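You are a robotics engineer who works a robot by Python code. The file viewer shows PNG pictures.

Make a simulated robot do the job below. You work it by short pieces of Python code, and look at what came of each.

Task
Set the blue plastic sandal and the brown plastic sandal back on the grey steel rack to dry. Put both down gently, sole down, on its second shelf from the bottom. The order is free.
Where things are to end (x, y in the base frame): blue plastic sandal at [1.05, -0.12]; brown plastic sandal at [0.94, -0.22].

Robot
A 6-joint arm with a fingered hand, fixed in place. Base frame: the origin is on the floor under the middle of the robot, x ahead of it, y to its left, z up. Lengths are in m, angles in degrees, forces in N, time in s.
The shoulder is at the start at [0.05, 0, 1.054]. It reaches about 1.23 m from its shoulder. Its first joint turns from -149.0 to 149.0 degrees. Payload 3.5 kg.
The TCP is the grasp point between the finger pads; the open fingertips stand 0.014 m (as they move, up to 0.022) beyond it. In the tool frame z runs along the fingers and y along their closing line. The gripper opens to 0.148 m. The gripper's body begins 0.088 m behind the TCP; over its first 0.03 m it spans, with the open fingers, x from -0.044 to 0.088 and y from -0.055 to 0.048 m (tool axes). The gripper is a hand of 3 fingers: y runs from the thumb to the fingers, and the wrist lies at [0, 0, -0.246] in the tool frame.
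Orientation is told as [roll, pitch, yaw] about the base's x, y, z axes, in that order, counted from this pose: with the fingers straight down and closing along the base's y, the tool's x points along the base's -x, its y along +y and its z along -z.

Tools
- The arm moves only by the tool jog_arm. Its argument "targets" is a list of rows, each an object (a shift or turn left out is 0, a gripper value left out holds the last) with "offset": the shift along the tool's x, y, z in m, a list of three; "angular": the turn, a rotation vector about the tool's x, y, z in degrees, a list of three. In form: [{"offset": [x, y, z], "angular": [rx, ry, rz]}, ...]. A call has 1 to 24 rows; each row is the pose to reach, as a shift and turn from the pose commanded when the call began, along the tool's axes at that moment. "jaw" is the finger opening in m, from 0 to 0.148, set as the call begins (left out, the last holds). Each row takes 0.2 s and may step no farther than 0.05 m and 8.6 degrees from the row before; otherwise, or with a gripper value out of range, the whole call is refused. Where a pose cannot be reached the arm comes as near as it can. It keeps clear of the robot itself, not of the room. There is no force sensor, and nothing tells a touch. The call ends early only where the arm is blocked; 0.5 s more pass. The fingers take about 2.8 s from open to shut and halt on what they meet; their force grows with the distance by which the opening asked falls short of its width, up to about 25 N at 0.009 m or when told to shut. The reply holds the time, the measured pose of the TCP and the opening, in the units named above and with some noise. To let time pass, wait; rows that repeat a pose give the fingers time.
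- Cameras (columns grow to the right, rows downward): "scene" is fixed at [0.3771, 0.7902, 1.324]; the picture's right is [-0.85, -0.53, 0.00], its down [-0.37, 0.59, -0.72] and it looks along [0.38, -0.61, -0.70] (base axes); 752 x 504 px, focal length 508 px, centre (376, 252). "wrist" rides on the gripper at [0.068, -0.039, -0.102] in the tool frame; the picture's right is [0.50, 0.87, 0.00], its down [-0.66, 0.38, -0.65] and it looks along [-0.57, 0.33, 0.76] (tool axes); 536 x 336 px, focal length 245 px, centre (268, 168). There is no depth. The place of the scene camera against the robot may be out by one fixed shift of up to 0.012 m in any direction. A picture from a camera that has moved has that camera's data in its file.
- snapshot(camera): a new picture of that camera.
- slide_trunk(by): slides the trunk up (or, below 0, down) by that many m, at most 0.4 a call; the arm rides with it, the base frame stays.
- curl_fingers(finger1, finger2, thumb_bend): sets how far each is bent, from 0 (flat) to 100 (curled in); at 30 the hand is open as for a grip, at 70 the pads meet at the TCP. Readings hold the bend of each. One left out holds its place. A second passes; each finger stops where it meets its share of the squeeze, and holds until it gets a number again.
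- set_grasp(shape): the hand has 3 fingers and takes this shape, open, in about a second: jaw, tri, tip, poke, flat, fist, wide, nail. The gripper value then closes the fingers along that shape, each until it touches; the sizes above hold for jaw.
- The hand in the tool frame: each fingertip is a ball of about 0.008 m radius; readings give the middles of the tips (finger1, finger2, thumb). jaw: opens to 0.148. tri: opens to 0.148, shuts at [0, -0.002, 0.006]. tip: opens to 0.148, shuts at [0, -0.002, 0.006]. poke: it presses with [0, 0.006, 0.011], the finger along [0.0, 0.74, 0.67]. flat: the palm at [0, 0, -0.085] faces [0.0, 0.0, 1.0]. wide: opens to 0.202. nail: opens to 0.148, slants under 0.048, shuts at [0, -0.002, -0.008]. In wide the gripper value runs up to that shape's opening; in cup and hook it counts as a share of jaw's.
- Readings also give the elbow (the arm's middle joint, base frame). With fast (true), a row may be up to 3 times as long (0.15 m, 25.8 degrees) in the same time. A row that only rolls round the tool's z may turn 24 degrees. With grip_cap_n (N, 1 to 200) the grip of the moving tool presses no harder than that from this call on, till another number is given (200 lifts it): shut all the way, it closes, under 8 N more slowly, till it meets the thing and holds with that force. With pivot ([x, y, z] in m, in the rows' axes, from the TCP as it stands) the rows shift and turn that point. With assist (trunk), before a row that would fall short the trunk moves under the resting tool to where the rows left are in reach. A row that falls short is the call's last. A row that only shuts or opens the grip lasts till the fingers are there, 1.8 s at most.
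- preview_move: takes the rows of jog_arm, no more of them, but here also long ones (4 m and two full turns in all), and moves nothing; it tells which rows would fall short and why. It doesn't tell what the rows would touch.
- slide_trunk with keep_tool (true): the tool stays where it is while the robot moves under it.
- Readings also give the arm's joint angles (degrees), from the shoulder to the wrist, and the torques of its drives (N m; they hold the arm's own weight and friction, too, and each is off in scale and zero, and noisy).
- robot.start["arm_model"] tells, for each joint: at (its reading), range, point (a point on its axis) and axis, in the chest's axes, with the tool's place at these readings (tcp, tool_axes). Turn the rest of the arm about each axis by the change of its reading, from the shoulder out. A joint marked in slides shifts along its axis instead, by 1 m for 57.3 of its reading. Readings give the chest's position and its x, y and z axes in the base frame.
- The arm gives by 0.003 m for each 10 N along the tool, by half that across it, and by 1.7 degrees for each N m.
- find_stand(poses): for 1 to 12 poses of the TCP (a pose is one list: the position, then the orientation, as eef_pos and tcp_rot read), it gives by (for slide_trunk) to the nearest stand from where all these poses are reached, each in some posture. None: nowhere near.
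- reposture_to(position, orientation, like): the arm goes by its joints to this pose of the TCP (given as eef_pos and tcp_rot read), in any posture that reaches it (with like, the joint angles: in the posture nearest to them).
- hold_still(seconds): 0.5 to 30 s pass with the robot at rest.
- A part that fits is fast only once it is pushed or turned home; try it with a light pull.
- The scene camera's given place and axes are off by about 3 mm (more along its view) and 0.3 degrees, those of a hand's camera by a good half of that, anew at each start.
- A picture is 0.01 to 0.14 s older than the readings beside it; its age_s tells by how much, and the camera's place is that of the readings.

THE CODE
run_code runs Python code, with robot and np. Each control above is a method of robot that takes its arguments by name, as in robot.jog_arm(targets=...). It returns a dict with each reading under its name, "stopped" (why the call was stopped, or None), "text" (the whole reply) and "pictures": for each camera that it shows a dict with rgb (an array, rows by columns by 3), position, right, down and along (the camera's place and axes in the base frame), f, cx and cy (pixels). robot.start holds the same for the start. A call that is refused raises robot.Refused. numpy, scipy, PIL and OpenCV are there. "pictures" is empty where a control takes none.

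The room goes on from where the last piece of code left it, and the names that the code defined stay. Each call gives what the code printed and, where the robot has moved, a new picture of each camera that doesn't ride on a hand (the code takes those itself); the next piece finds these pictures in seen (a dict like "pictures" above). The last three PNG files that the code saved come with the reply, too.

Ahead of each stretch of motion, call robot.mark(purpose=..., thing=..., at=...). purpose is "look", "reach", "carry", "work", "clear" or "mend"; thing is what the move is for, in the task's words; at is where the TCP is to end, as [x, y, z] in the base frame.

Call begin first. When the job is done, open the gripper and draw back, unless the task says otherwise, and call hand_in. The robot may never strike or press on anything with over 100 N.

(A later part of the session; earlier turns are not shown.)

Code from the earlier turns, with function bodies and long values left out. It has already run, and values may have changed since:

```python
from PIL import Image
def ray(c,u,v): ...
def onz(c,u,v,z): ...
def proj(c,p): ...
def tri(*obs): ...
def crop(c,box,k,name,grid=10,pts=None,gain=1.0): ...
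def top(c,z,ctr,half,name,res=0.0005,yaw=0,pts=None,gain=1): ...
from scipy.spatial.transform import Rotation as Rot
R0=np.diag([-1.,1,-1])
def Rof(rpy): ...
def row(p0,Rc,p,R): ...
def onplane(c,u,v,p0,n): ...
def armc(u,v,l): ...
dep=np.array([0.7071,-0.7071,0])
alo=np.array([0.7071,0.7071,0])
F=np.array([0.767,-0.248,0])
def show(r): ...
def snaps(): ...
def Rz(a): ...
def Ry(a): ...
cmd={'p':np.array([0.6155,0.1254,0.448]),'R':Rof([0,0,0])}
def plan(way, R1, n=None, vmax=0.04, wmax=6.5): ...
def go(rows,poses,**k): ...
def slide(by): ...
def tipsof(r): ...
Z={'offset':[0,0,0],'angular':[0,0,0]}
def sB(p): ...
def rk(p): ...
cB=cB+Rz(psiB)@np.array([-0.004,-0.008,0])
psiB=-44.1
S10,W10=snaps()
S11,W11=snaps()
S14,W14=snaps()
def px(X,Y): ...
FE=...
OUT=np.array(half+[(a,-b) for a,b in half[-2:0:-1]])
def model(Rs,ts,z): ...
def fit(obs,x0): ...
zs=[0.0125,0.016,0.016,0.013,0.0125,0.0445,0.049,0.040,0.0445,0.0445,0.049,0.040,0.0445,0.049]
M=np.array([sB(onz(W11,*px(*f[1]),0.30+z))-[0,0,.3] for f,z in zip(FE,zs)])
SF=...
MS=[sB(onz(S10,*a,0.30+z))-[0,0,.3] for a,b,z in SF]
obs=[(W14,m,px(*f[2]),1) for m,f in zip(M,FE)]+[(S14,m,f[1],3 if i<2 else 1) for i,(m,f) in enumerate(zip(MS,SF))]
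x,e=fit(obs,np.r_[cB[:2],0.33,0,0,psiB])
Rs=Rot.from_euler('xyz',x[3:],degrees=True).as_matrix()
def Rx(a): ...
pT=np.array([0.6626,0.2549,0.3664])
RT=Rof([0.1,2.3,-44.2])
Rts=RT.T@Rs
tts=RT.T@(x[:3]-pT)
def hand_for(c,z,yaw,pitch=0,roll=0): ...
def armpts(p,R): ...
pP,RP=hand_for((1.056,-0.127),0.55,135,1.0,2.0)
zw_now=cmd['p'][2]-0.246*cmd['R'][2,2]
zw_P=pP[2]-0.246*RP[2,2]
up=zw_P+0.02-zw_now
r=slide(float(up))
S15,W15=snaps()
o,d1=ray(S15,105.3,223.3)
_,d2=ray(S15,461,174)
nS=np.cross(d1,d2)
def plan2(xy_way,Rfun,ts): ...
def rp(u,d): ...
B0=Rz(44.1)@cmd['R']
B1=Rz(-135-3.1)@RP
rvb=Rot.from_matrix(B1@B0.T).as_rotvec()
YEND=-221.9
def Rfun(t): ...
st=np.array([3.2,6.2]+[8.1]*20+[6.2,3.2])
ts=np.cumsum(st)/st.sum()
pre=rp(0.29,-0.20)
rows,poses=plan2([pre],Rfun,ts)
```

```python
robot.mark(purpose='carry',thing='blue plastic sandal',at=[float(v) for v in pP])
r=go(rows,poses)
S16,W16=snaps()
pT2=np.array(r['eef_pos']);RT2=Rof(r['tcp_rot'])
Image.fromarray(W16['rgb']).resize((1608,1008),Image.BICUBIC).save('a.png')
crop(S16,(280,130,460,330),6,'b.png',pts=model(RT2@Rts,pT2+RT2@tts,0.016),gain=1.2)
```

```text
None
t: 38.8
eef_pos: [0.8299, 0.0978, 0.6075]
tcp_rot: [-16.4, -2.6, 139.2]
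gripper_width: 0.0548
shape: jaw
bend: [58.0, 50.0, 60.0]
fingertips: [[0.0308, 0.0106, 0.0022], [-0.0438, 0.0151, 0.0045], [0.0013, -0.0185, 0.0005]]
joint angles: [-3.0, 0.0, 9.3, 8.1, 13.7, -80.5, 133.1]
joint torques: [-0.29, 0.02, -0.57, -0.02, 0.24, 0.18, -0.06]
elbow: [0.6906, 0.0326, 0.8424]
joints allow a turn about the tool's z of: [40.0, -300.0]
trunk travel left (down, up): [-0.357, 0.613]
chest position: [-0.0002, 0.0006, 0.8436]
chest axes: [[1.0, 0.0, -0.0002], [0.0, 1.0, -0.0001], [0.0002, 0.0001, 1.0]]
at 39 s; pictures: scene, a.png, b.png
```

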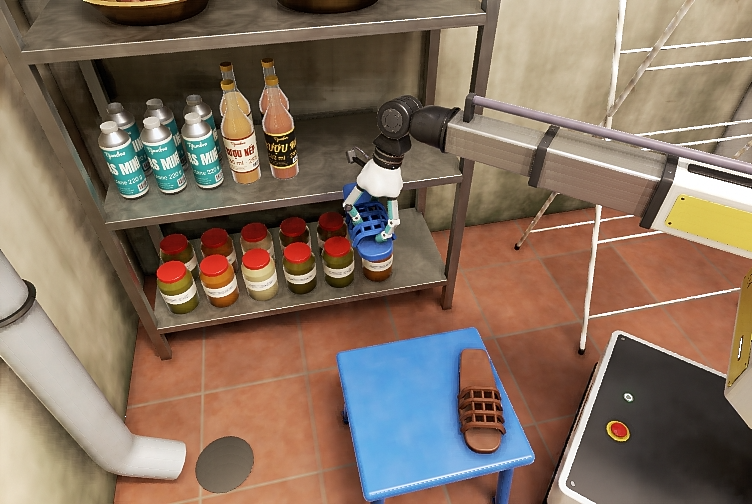

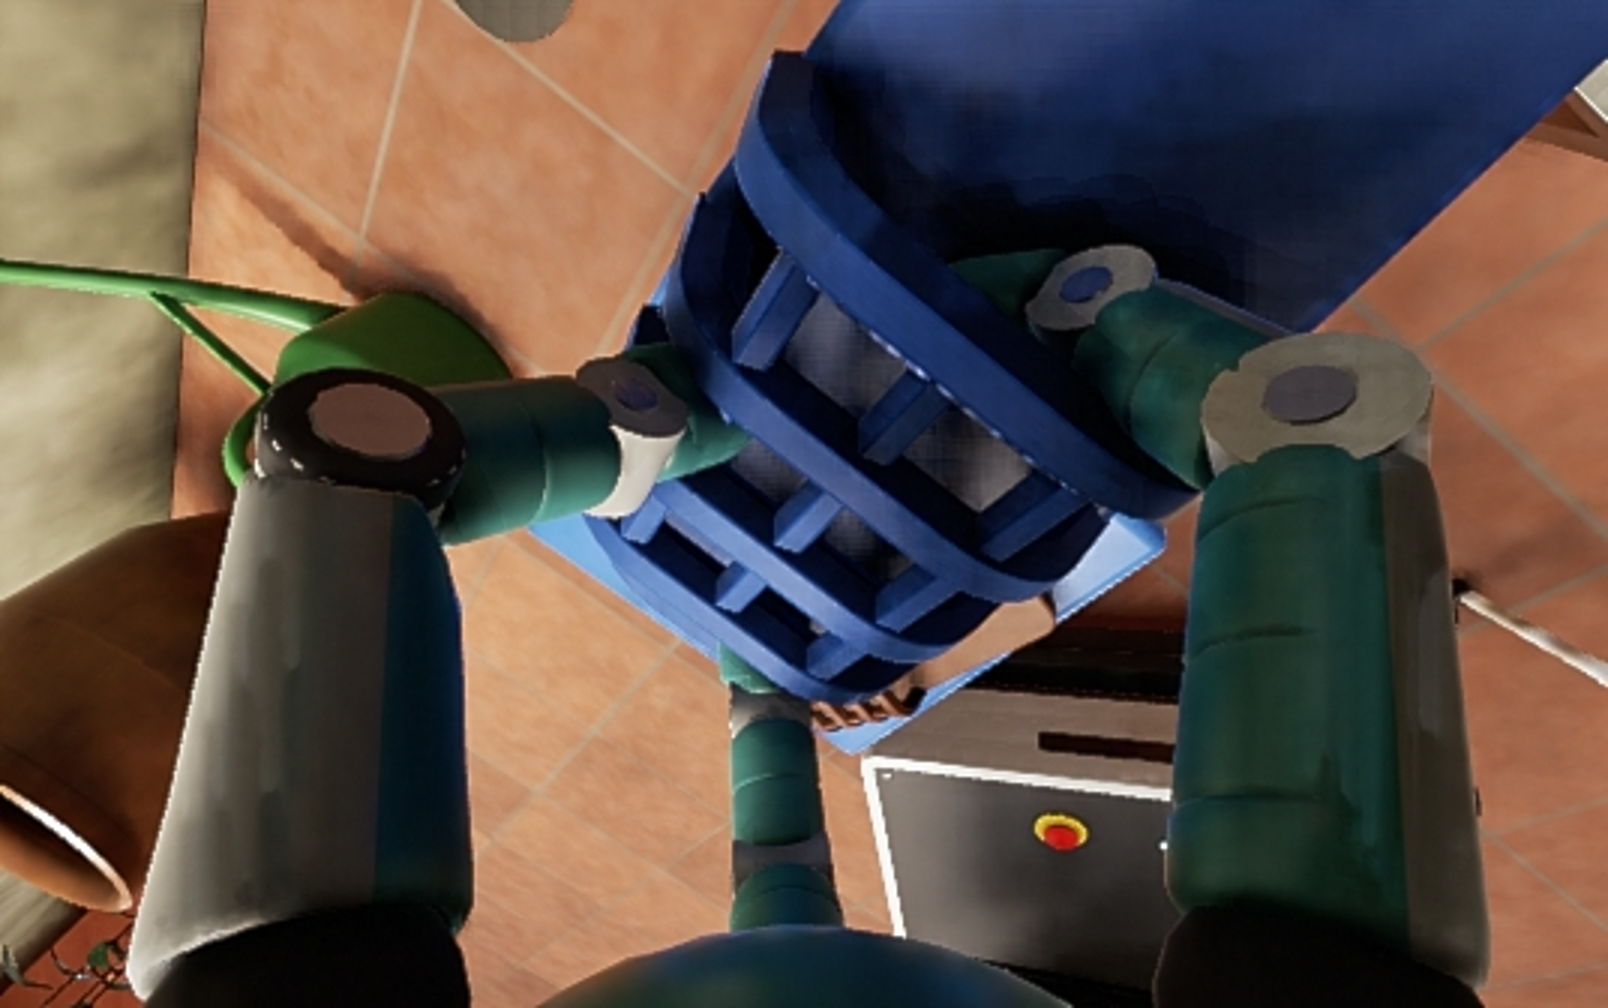

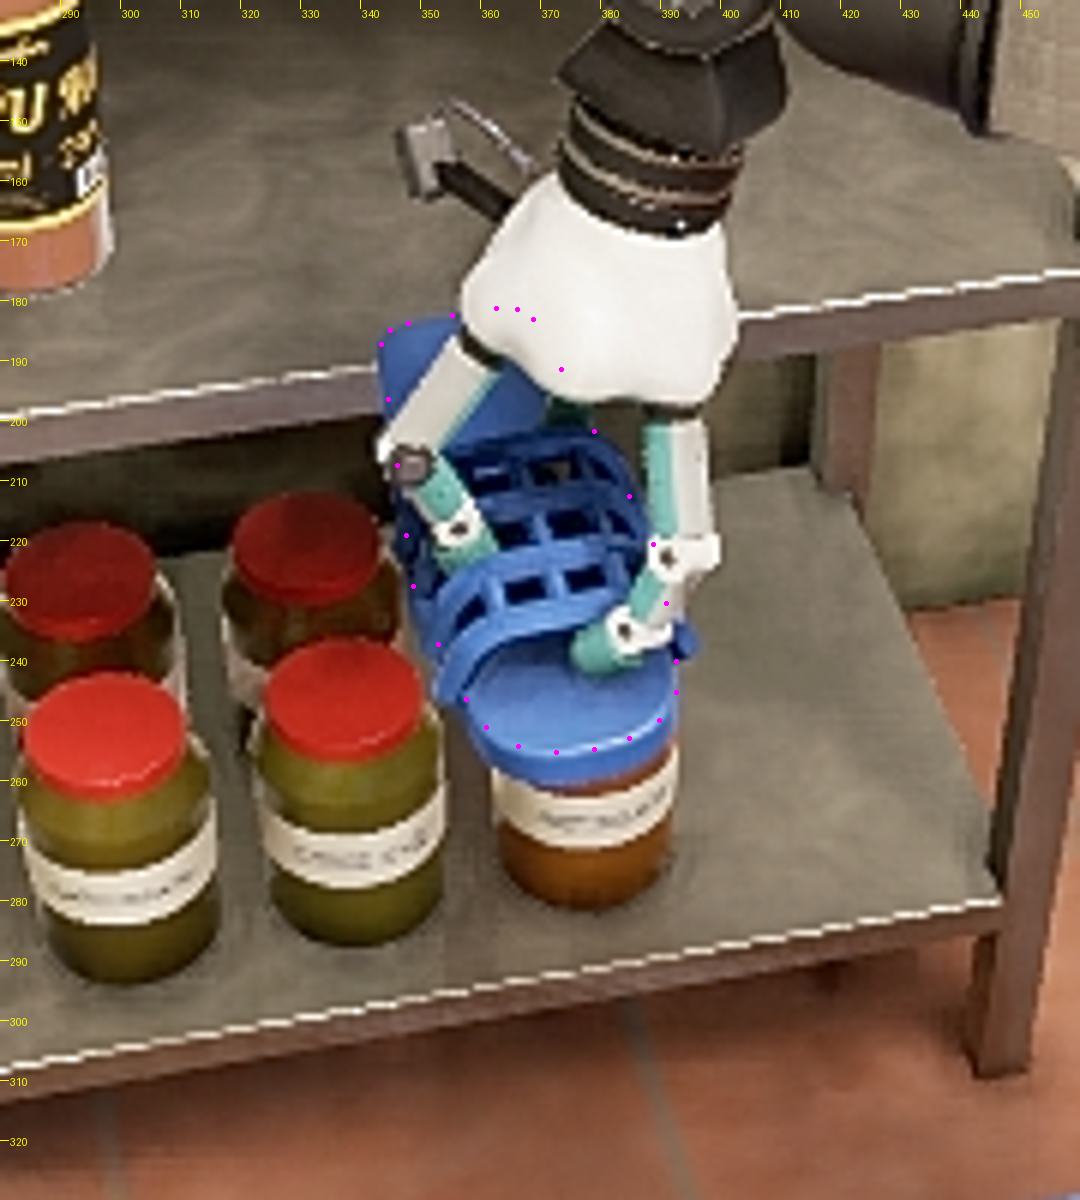

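```python
pP,RP=hand_for((1.055,-0.125),0.552,135,1.0,2.0); print(pP,armpts(pP,RP))
rows,poses=plan([pP],RP,n=13)
pv=robot.preview_move(targets=rows)['text'];print(len(rows),pv)
assert pv.startswith('every')
r=go(rows,poses)
S17,W17=snaps()
pT2=np.array(r['eef_pos']);RT2=Rof(r['tcp_rot'])
print('sandal centre',pT2+RT2@tts,'lowest',min(p[2] for p in model(RT2@Rts,pT2+RT2@tts,0)),armpts(pT2,RT2))
Image.fromarray(W17['rgb']).resize((1608,1008),Image.BICUBIC).save('a.png')
crop(S17,(260,0,480,215),6,'b.png',pts=model(RT2@Rts,pT2+RT2@tts,0.016),gain=1.3)
```

```text
[ 1.0273 -0.09    0.5886] {'wrist': array([0.227 , 0.0883, 0.8243]), 'r': np.float64(0.9518), 'bracket': array([ 0.1489, -0.0058,  0.9003]), 'postgap': 0.134, 'cam': array([0.315 , 0.1565, 0.7034])}
13 every row is in reach
fingertips at the last pose, as now bent (base frame): [[1.044, -0.117, 0.601], [0.984, -0.07, 0.6], [1.038, -0.077, 0.612]]
None
t: 41.8
eef_pos: [1.0273, -0.0903, 0.607]
tcp_rot: [-16.5, -2.6, 139.3]
gripper_width: 0.0548
shape: jaw
bend: [58.0, 50.0, 60.0]
fingertips: [[0.0308, 0.0106, 0.0022], [-0.0438, 0.0151, 0.0045], [0.0013, -0.0185, 0.0005]]
joint angles: [9.0, 0.0, 15.2, 14.1, 15.3, -83.6, 121.2]
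joint torques: [-0.38, 0.02, 0.07, 0.05, 0.29, 0.26, 0.03]
elbow: [0.8903, -0.1341, 0.8446]
joints allow a turn about the tool's z of: [50.0, -290.0]
trunk travel left (down, up): [-0.357, 0.613]
chest position: [-0.0002, 0.0005, 0.8435]
chest axes: [[1.0, 0.0, -0.0002], [0.0, 1.0, 0.0], [0.0002, 0.0, 1.0]]
sandal centre [ 1.055  -0.1253  0.5734] lowest 0.5703748229156627 {'wrist': array([0.2267, 0.0885, 0.8426]), 'r': np.float64(0.9518), 'bracket': array([ 0.1487, -0.0057,  0.9186]), 'postgap': 0.134, 'cam': array([0.3148, 0.1566, 0.7218])}
at 42 s; pictures: scene, a.png, b.png
```

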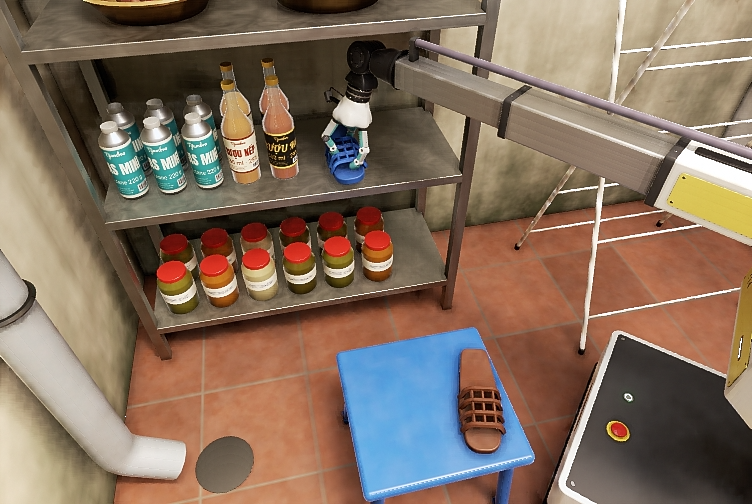

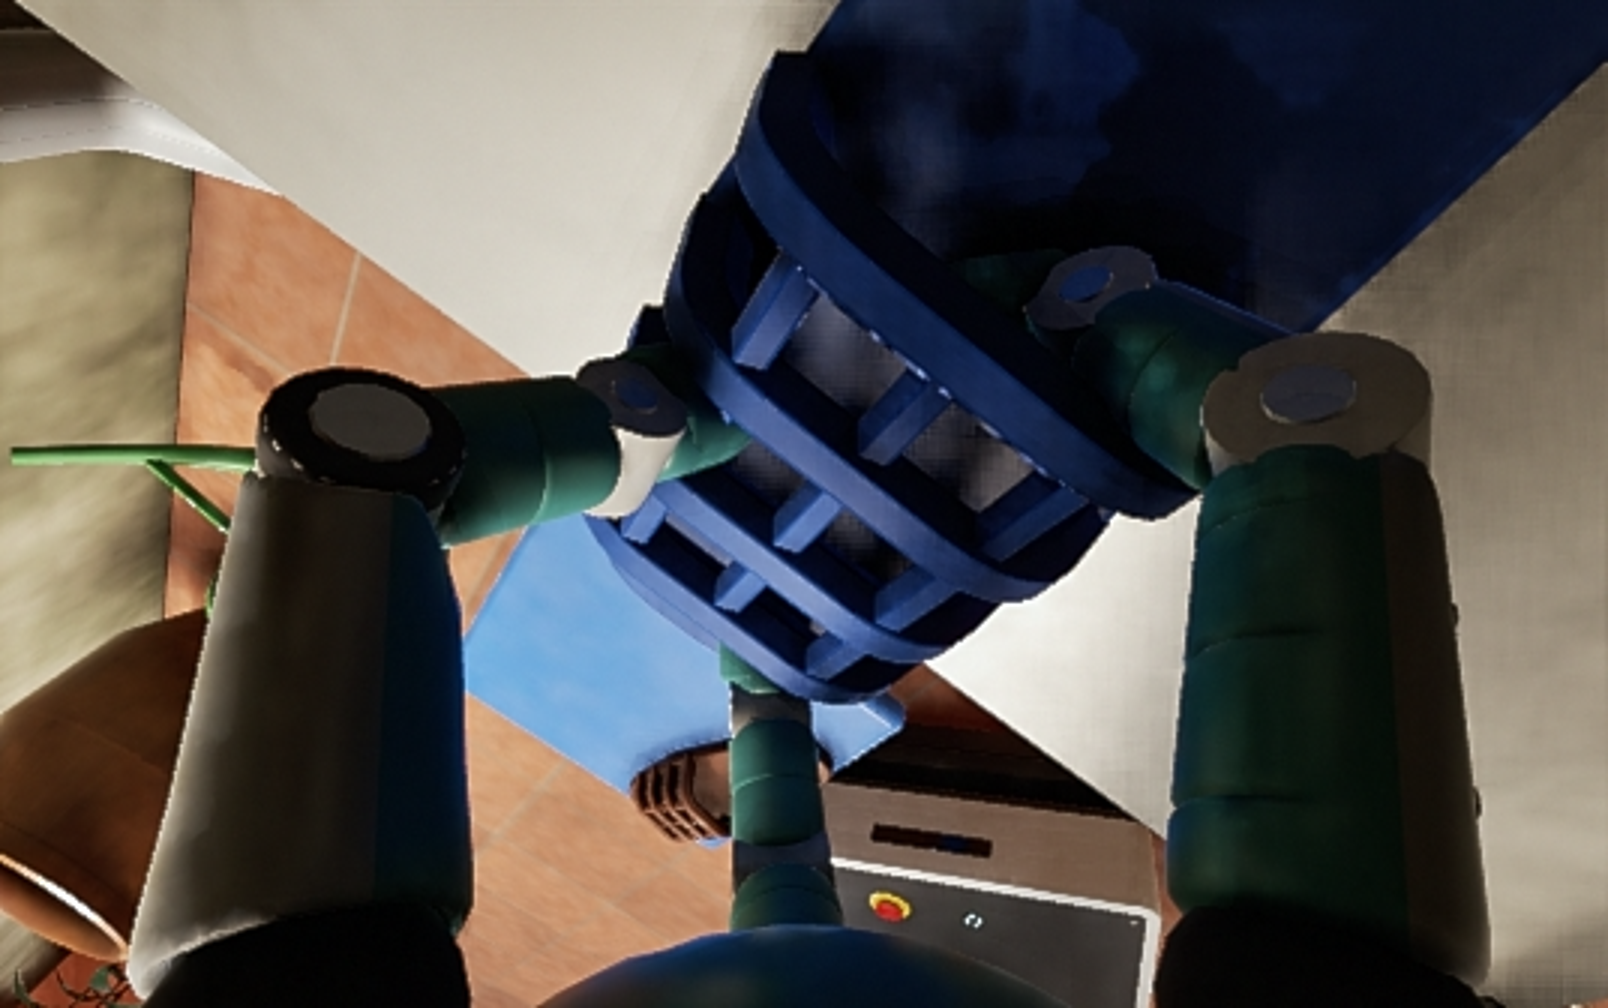

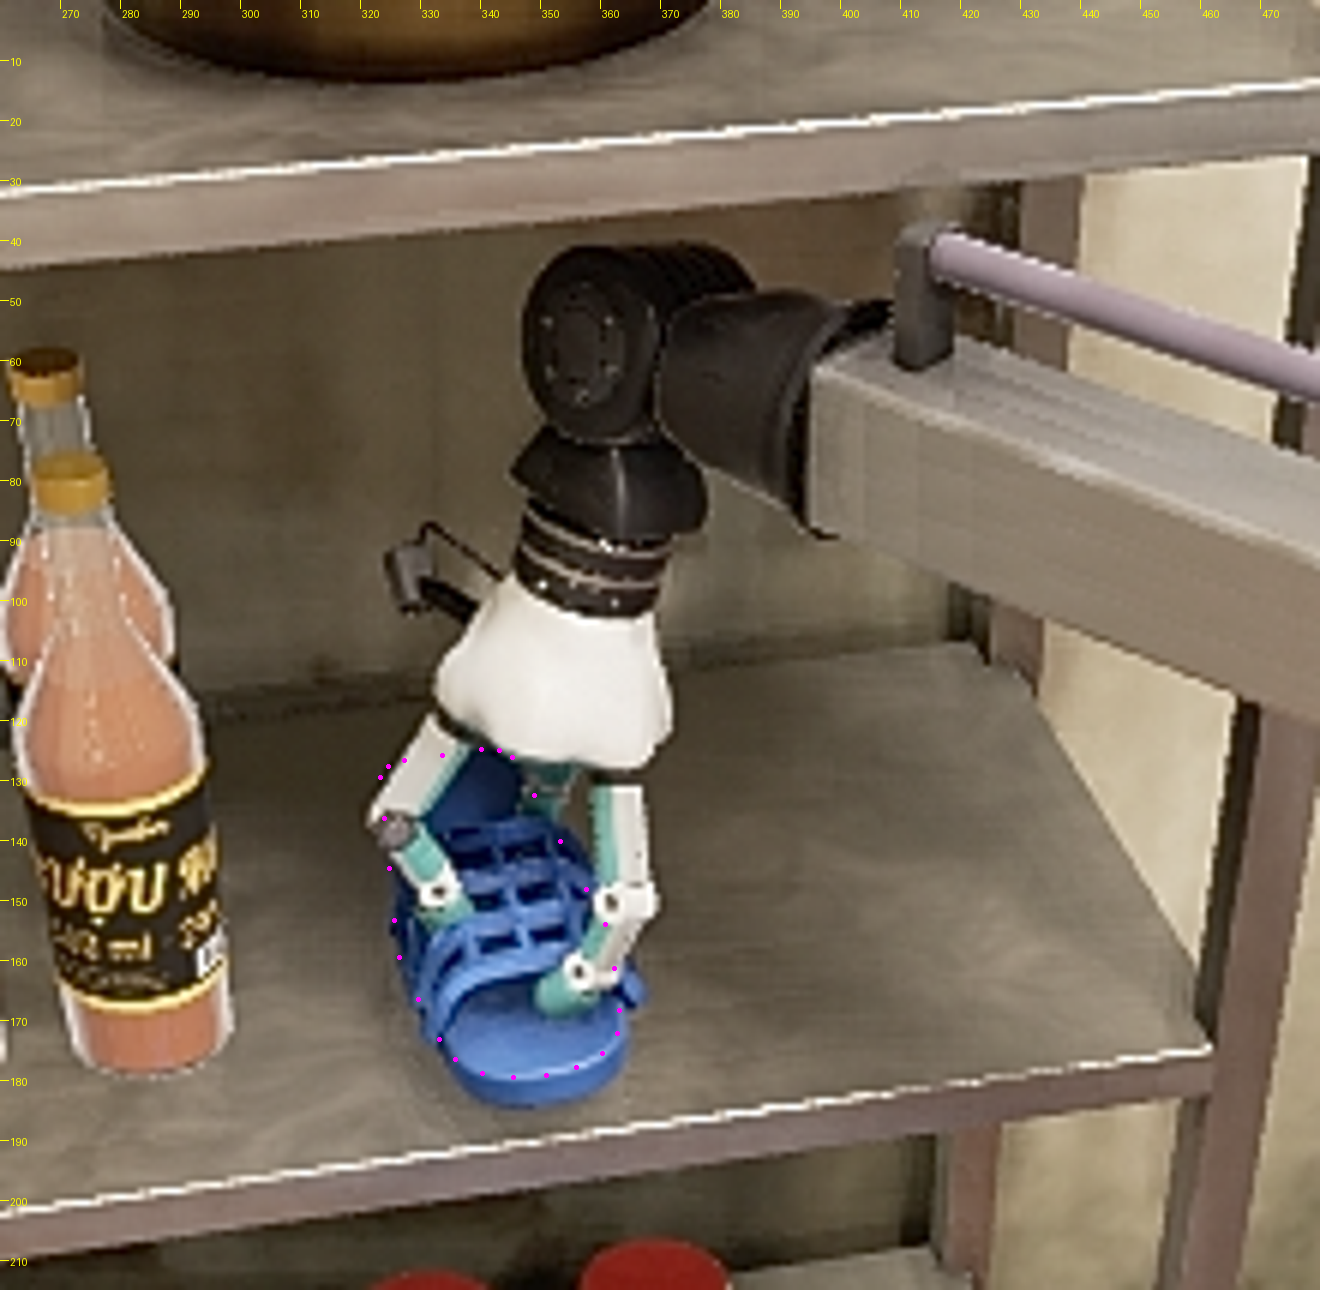

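```python
zs_=[]
for u,v in [(280/3,197/3),(527/3,372/3),(930/3,662/3),(1165/3,838/3)]:
    q=rk(onplane(W17,u,v,o,nS)); print(q); zs_.append(q[2])
print(np.mean(zs_))
```

```text
[ 0.4396 -0.0004  0.5507]
[0.363  0.0005 0.55  ]
[0.2165 0.0014 0.5493]
[0.1147 0.0005 0.55  ]
0.55
at 42 s; pictures: none, as the robot has not moved
```

```python
r=slide(-0.0205)
S18,W18=snaps()
pT2=np.array(r['eef_pos']);RT2=Rof(r['tcp_rot'])
print('sandal centre',pT2+RT2@tts,'lowest',min(p[2] for p in model(RT2@Rts,pT2+RT2@tts,0)))
im=Image.fromarray(np.concatenate([W17['rgb'],W18['rgb']],0)); im=Image.fromarray((255*(np.array(im)/255.)**.6).astype('u1')).resize((1072,1344),Image.BICUBIC); im.save('a.png')
crop(S18,(290,100,410,215),9,'b.png',pts=model(RT2@Rts,pT2+RT2@tts,0.016),gain=1.3)
```

```text
None
t: 42.7
eef_pos: [1.026, -0.0892, 0.5876]
tcp_rot: [-16.5, -2.6, 139.3]
gripper_width: 0.0552
shape: jaw
bend: [58.0, 50.0, 60.0]
fingertips: [[0.0308, 0.0106, 0.0022], [-0.0438, 0.0151, 0.0045], [0.0013, -0.0185, 0.0005]]
joint angles: [9.1, 0.0, 15.2, 14.1, 15.5, -83.7, 121.2]
joint torques: [-0.13, 0.02, 0.11, 0.29, 0.18, 0.21, -0.01]
elbow: [0.8909, -0.1332, 0.8216]
trunk travel left (down, up): [-0.337, 0.633]
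chest position: [-0.0009, 0.0007, 0.8225]
chest axes: [[1.0, 0.0, -0.0001], [0.0, 1.0, 0.0], [0.0001, 0.0, 1.0]]
sandal centre [ 1.0537 -0.1242  0.554 ] lowest 0.5509748229156627
at 43 s; pictures: scene, a.png, b.png
```

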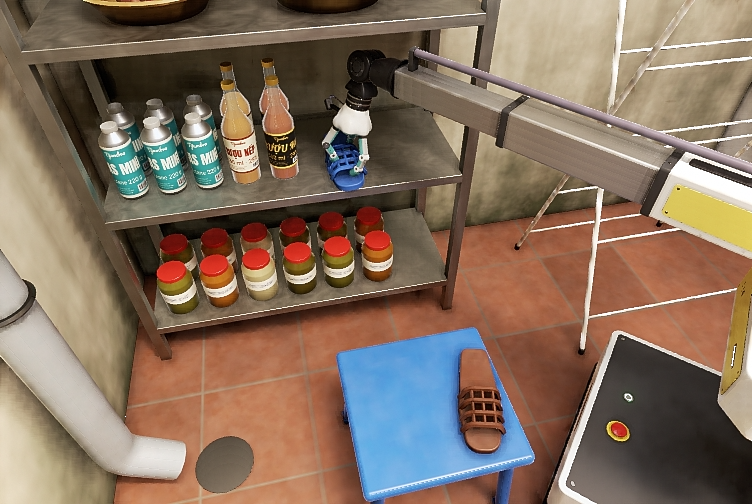

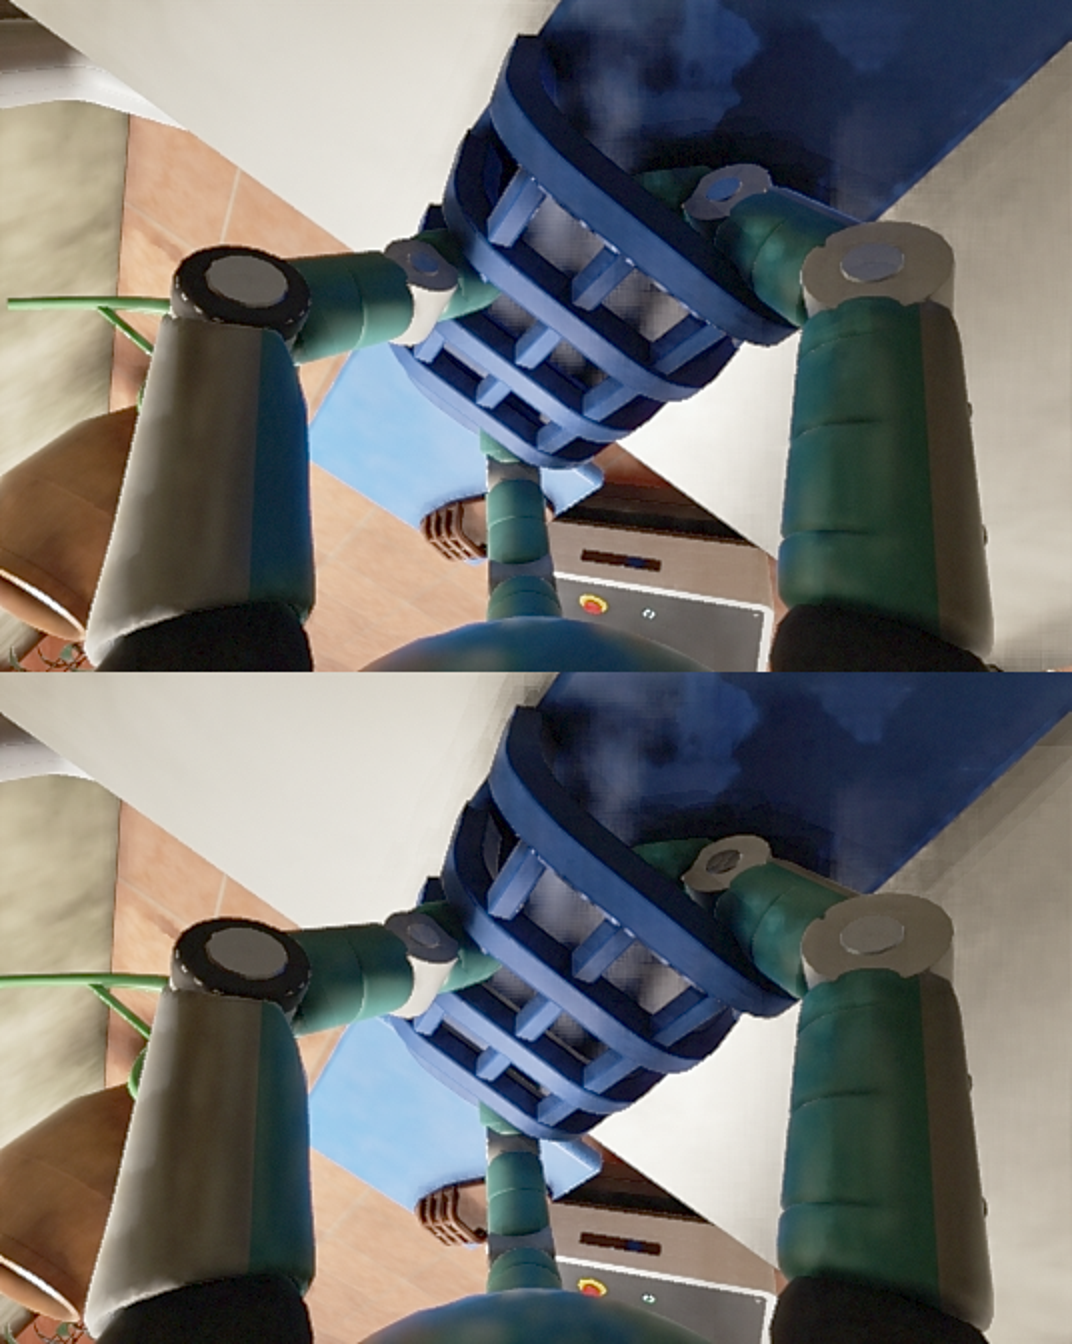

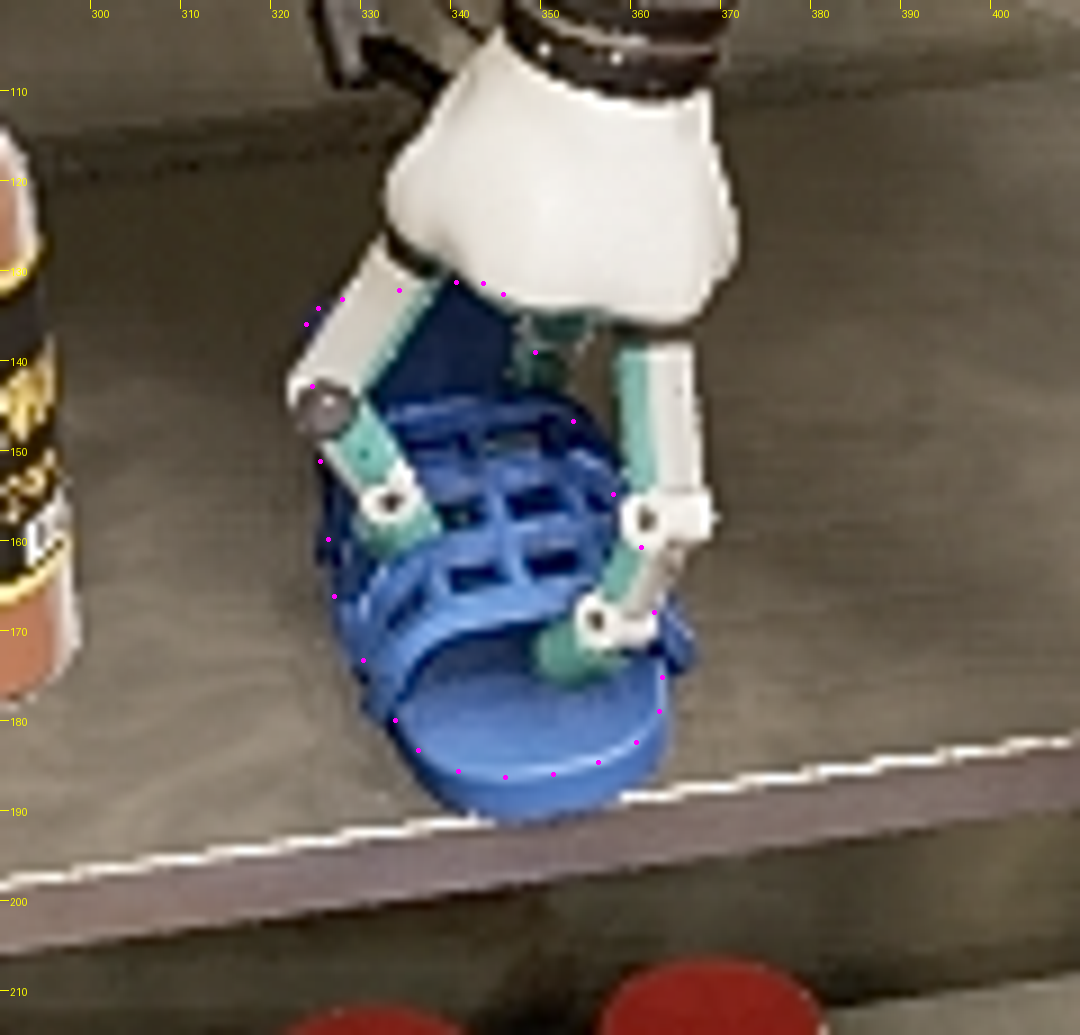

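```python
robot.mark(purpose='clear',thing='blue plastic sandal',at=[0.84,0.0,0.607])
r=robot.jog_arm(targets=[Z],jaw=0.104); print(r['stopped']); show(r)
S19,W19=snaps()
print([rk(t) for t in tipsof(r)])
Image.fromarray((255*(W19['rgb']/255.)**.6).astype('u1')).resize((1608,1008),Image.BICUBIC).save('a.png')
crop(S19,(290,100,410,215),9,'b.png',pts=model(Rz(135),np.array([1.055,-0.125,0.55]),0.016),gain=1.3)
```

```text
stopped in row 1: the arm was blocked; the commanded pose is now the measured one
t: 46.0
eef_pos: [1.0195, -0.0833, 0.5825]
tcp_rot: [-7.2, -3.3, 139.9]
gripper_width: 0.1137
shape: jaw
bend: [31.0, 44.0, 40.0]
fingertips: [[0.0615, 0.0564, 0.0005], [-0.0508, 0.0259, 0.0047], [0.0004, -0.0586, 0.0069]]
joint angles: [6.8, 0.0, 15.7, 14.6, 7.8, -89.0, 123.4]
joint torques: [-0.59, 0.02, -5.73, -5.48, -0.67, 0.62, -0.59]
elbow: [0.9125, -0.1068, 0.8236]
joints allow a turn about the tool's z of: [50.0, -290.0]
trunk travel left (down, up): [-0.337, 0.633]
chest position: [-0.0022, -0.0007, 0.8234]
chest axes: [[1.0, -0.0023, 0.0039], [0.0023, 1.0, -0.0005], [-0.0039, 0.0005, 1.0]]
stopped in row 1: the arm was blocked; the commanded pose is now the measured one
[array([0.2445, 0.1276, 0.5714]), array([0.2656, 0.0132, 0.5775]), array([0.3538, 0.0575, 0.583 ])]
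at 46 s; pictures: scene, a.png, b.png
```

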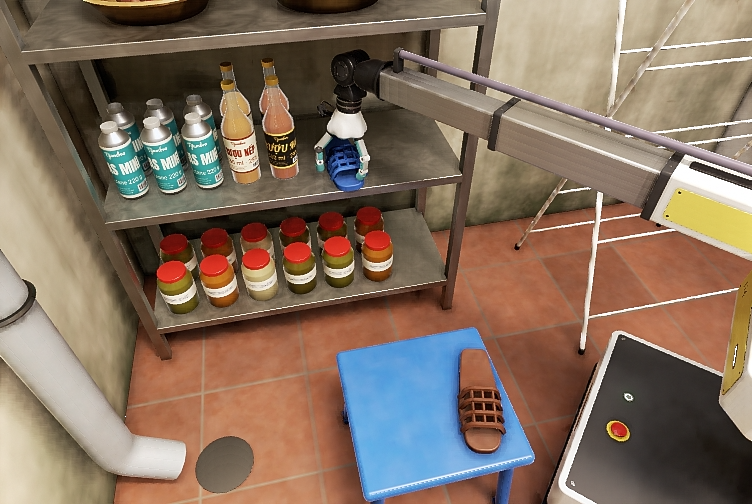

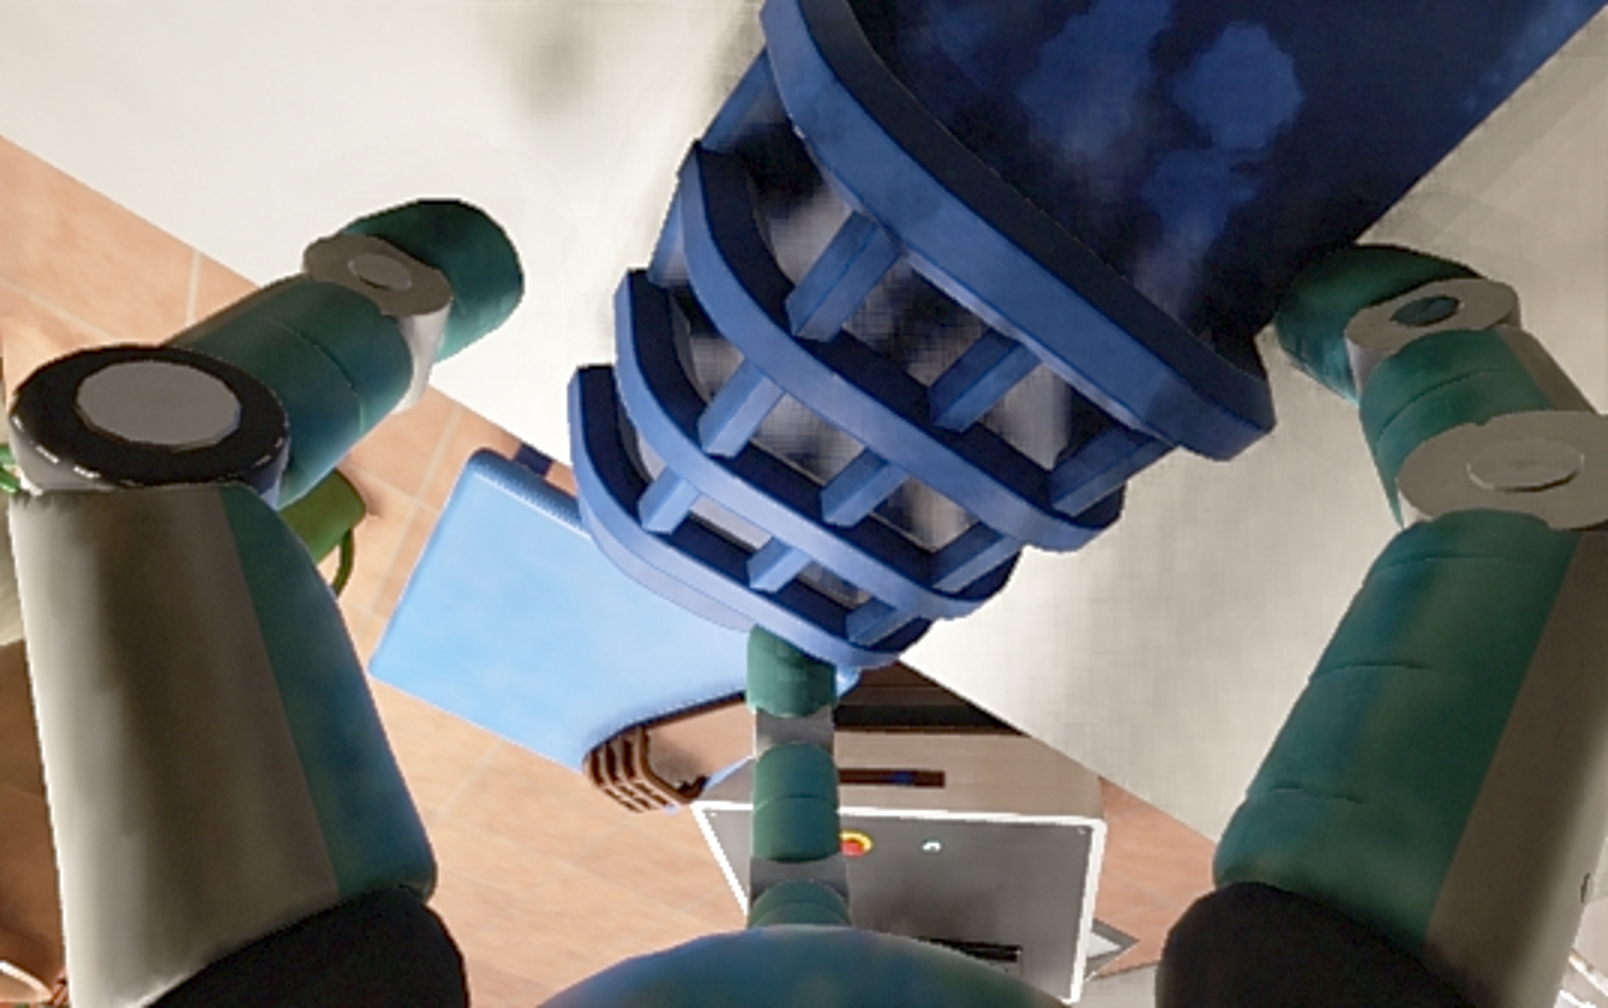

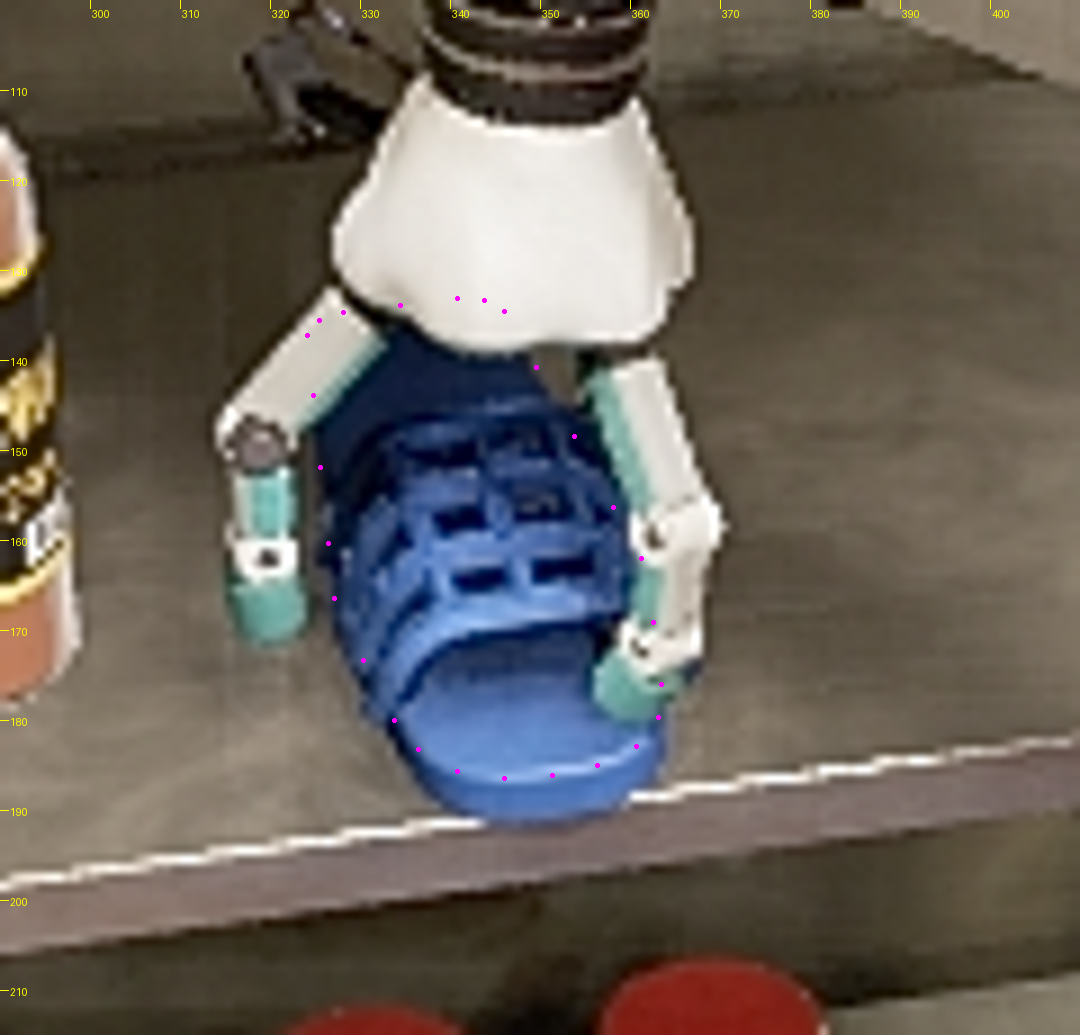

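```python
robot.mark(purpose='clear',thing='blue plastic sandal',at=[1.02,-0.083,0.603])
r=robot.curl_fingers(finger1=30,finger2=36); print(r['stopped']); show(r)
r=robot.slide_trunk(by=0.021); print(r['stopped']); show(r)
S20,W20=snaps()
print([rk(t) for t in tipsof(r)],armpts(np.array(r['eef_pos']),Rof(r['tcp_rot'])))
Image.fromarray((255*(W20['rgb']/255.)**.6).astype('u1')).resize((1608,1008),Image.BICUBIC).save('a.png')
crop(S20,(260,0,480,215),6,'b.png',pts=model(Rz(135),np.array([1.055,-0.125,0.55]),0.016),gain=1.3)
```

```text
None
t: 47.5
eef_pos: [1.0188, -0.0819, 0.5818]
tcp_rot: [-7.9, -4.0, 140.3]
gripper_width: 0.1157
shape: fingers
bend: [31.0, 41.0, 40.0]
fingertips: [[0.0617, 0.0554, 0.0012], [-0.0555, 0.028, 0.0029], [0.0004, -0.0586, 0.0069]]
joint angles: [7.1, 0.0, 15.7, 14.6, 8.8, -89.2, 122.8]
joint torques: [-0.08, 0.02, -1.12, -1.04, -0.96, 1.11, -0.23]
elbow: [0.9146, -0.1079, 0.8234]
trunk travel left (down, up): [-0.337, 0.633]
chest position: [-0.0012, 0.0001, 0.8213]
chest axes: [[1.0, 0.0009, 0.0022], [-0.0009, 1.0, -0.0002], [-0.0022, 0.0002, 1.0]]
None
t: 48.5
eef_pos: [1.0213, -0.0837, 0.6006]
tcp_rot: [-9.0, -1.8, 140.1]
gripper_width: 0.1076
shape: fingers
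bend: [32.0, 37.0, 40.0]
fingertips: [[0.0657, 0.0442, 0.0049], [-0.0602, 0.0344, 0.0067], [0.0004, -0.0586, 0.0069]]
joint angles: [7.0, 0.0, 15.4, 14.3, 8.5, -86.5, 122.7]
joint torques: [0.46, 0.02, -0.35, -0.24, 0.19, 0.18, -0.03]
elbow: [0.8983, -0.1043, 0.8418]
trunk travel left (down, up): [-0.358, 0.612]
chest position: [0.0001, -0.0004, 0.8425]
chest axes: [[1.0, -0.0002, -0.0001], [0.0002, 1.0, 0.0], [0.0001, 0.0, 1.0]]
[array([0.2591, 0.1325, 0.5868]), array([0.2578, 0.0063, 0.5905]), array([0.3548, 0.0589, 0.6029])] {'wrist': array([0.2583, 0.0747, 0.8435]), 'r': np.float64(0.9598), 'bracket': array([ 0.177 , -0.0166,  0.9195]), 'postgap': 0.16, 'cam': array([0.3315, 0.1444, 0.7139])}
at 49 s; pictures: scene, a.png, b.png
```

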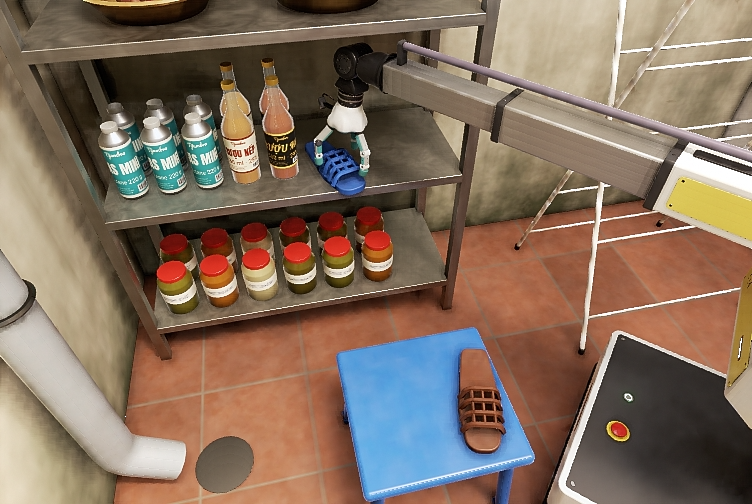

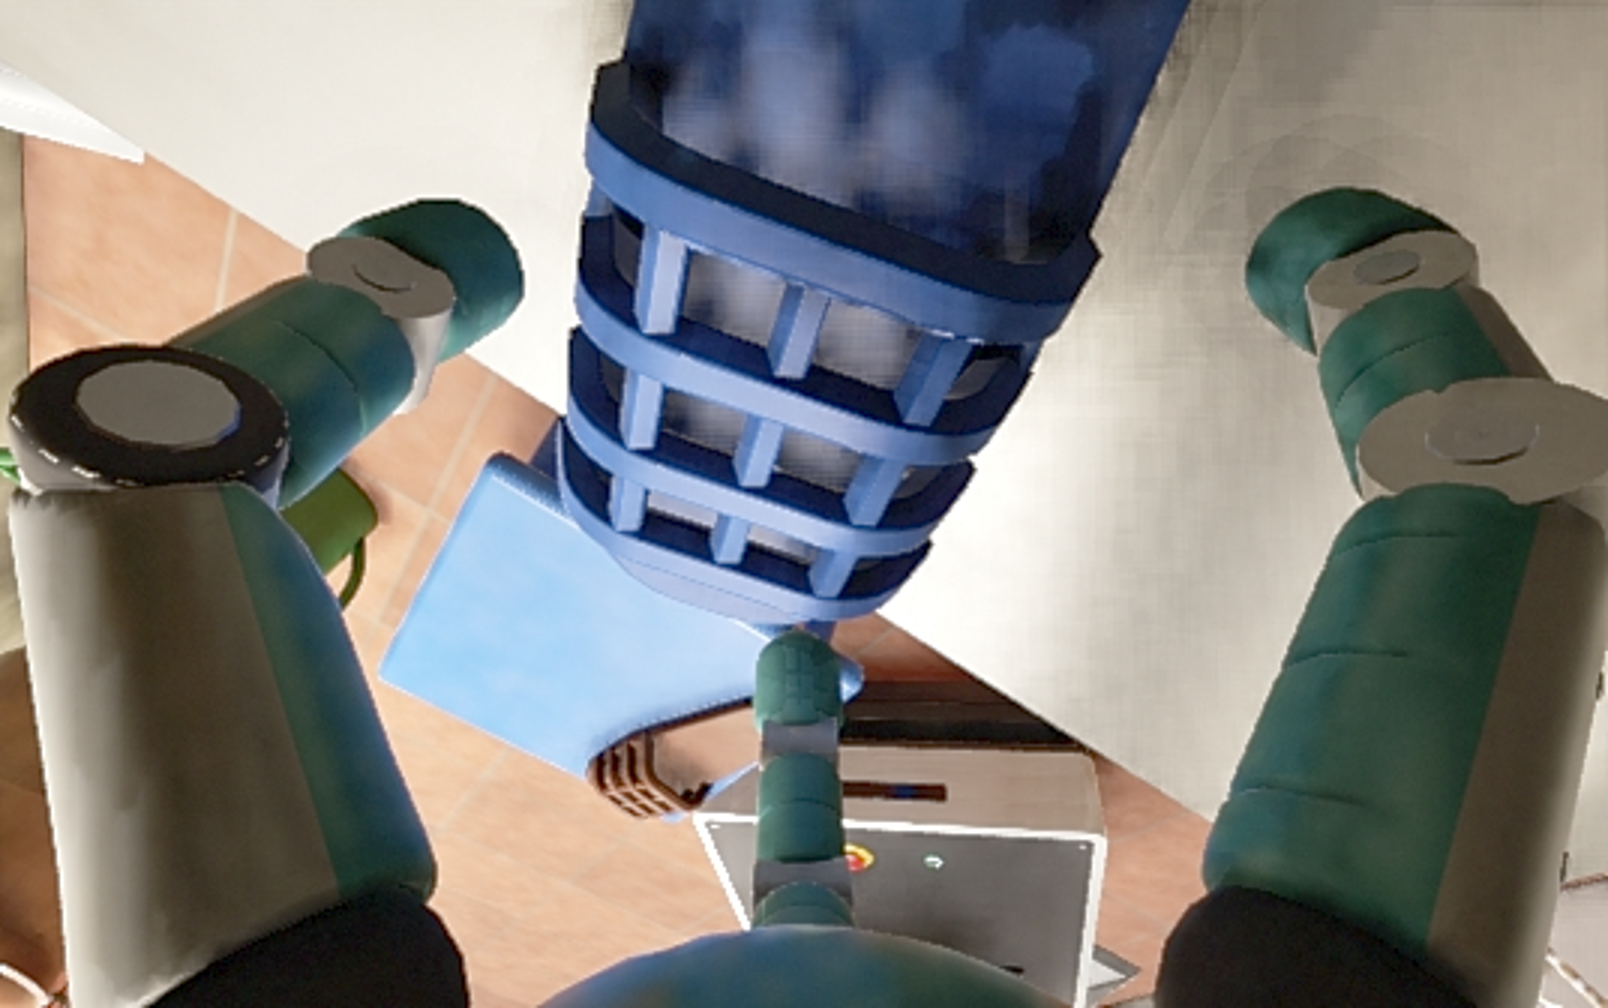

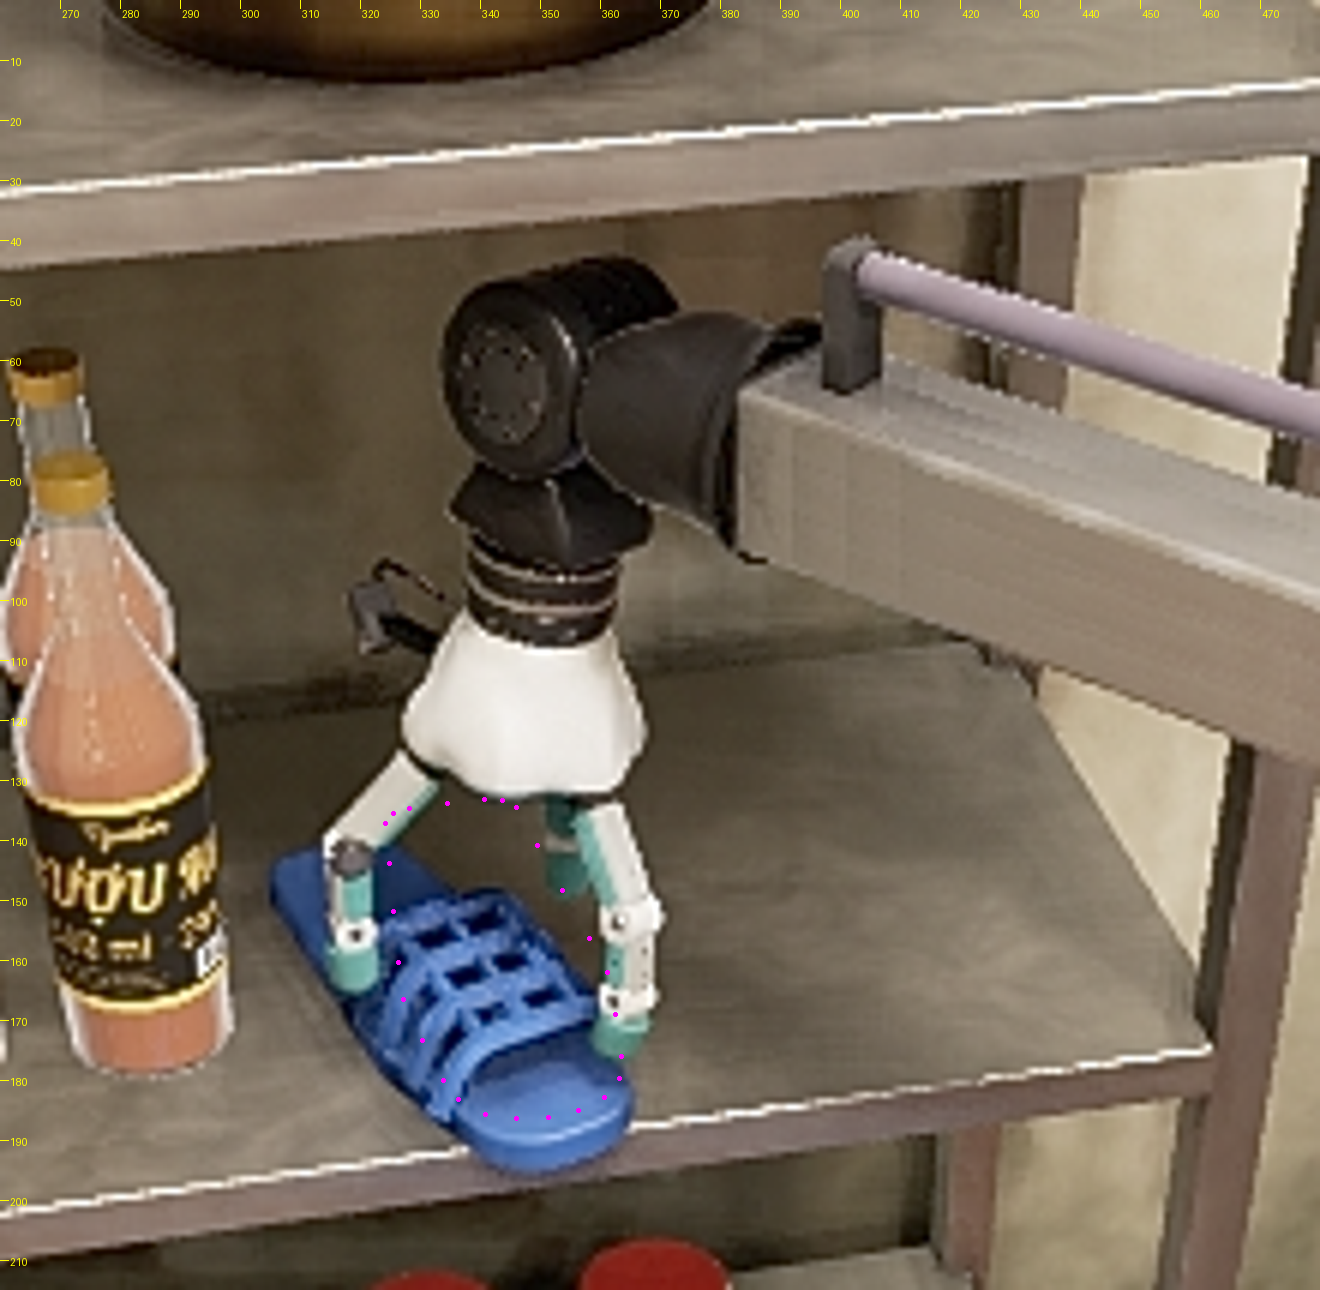

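```python
S21,W21=snaps()
ims=[top(c,0.566,rp(0.29,0.11)[:2],0.2,None,res=0.0004,yaw=-45,pts=tipsof(r)+[(1.05,-.12)],gain=1.5).crop((100,50,900,950)) for c in (S21,W21)]
im=Image.new('RGB',(1600,900))
for i,a in enumerate(ims): im.paste(a,(800*i,0))
im.save('c.png')
crop(W21,(170,0,420,245),6,'a.png',gain=1.7)
```

```text
at 49 s; pictures: c.png, a.png
```

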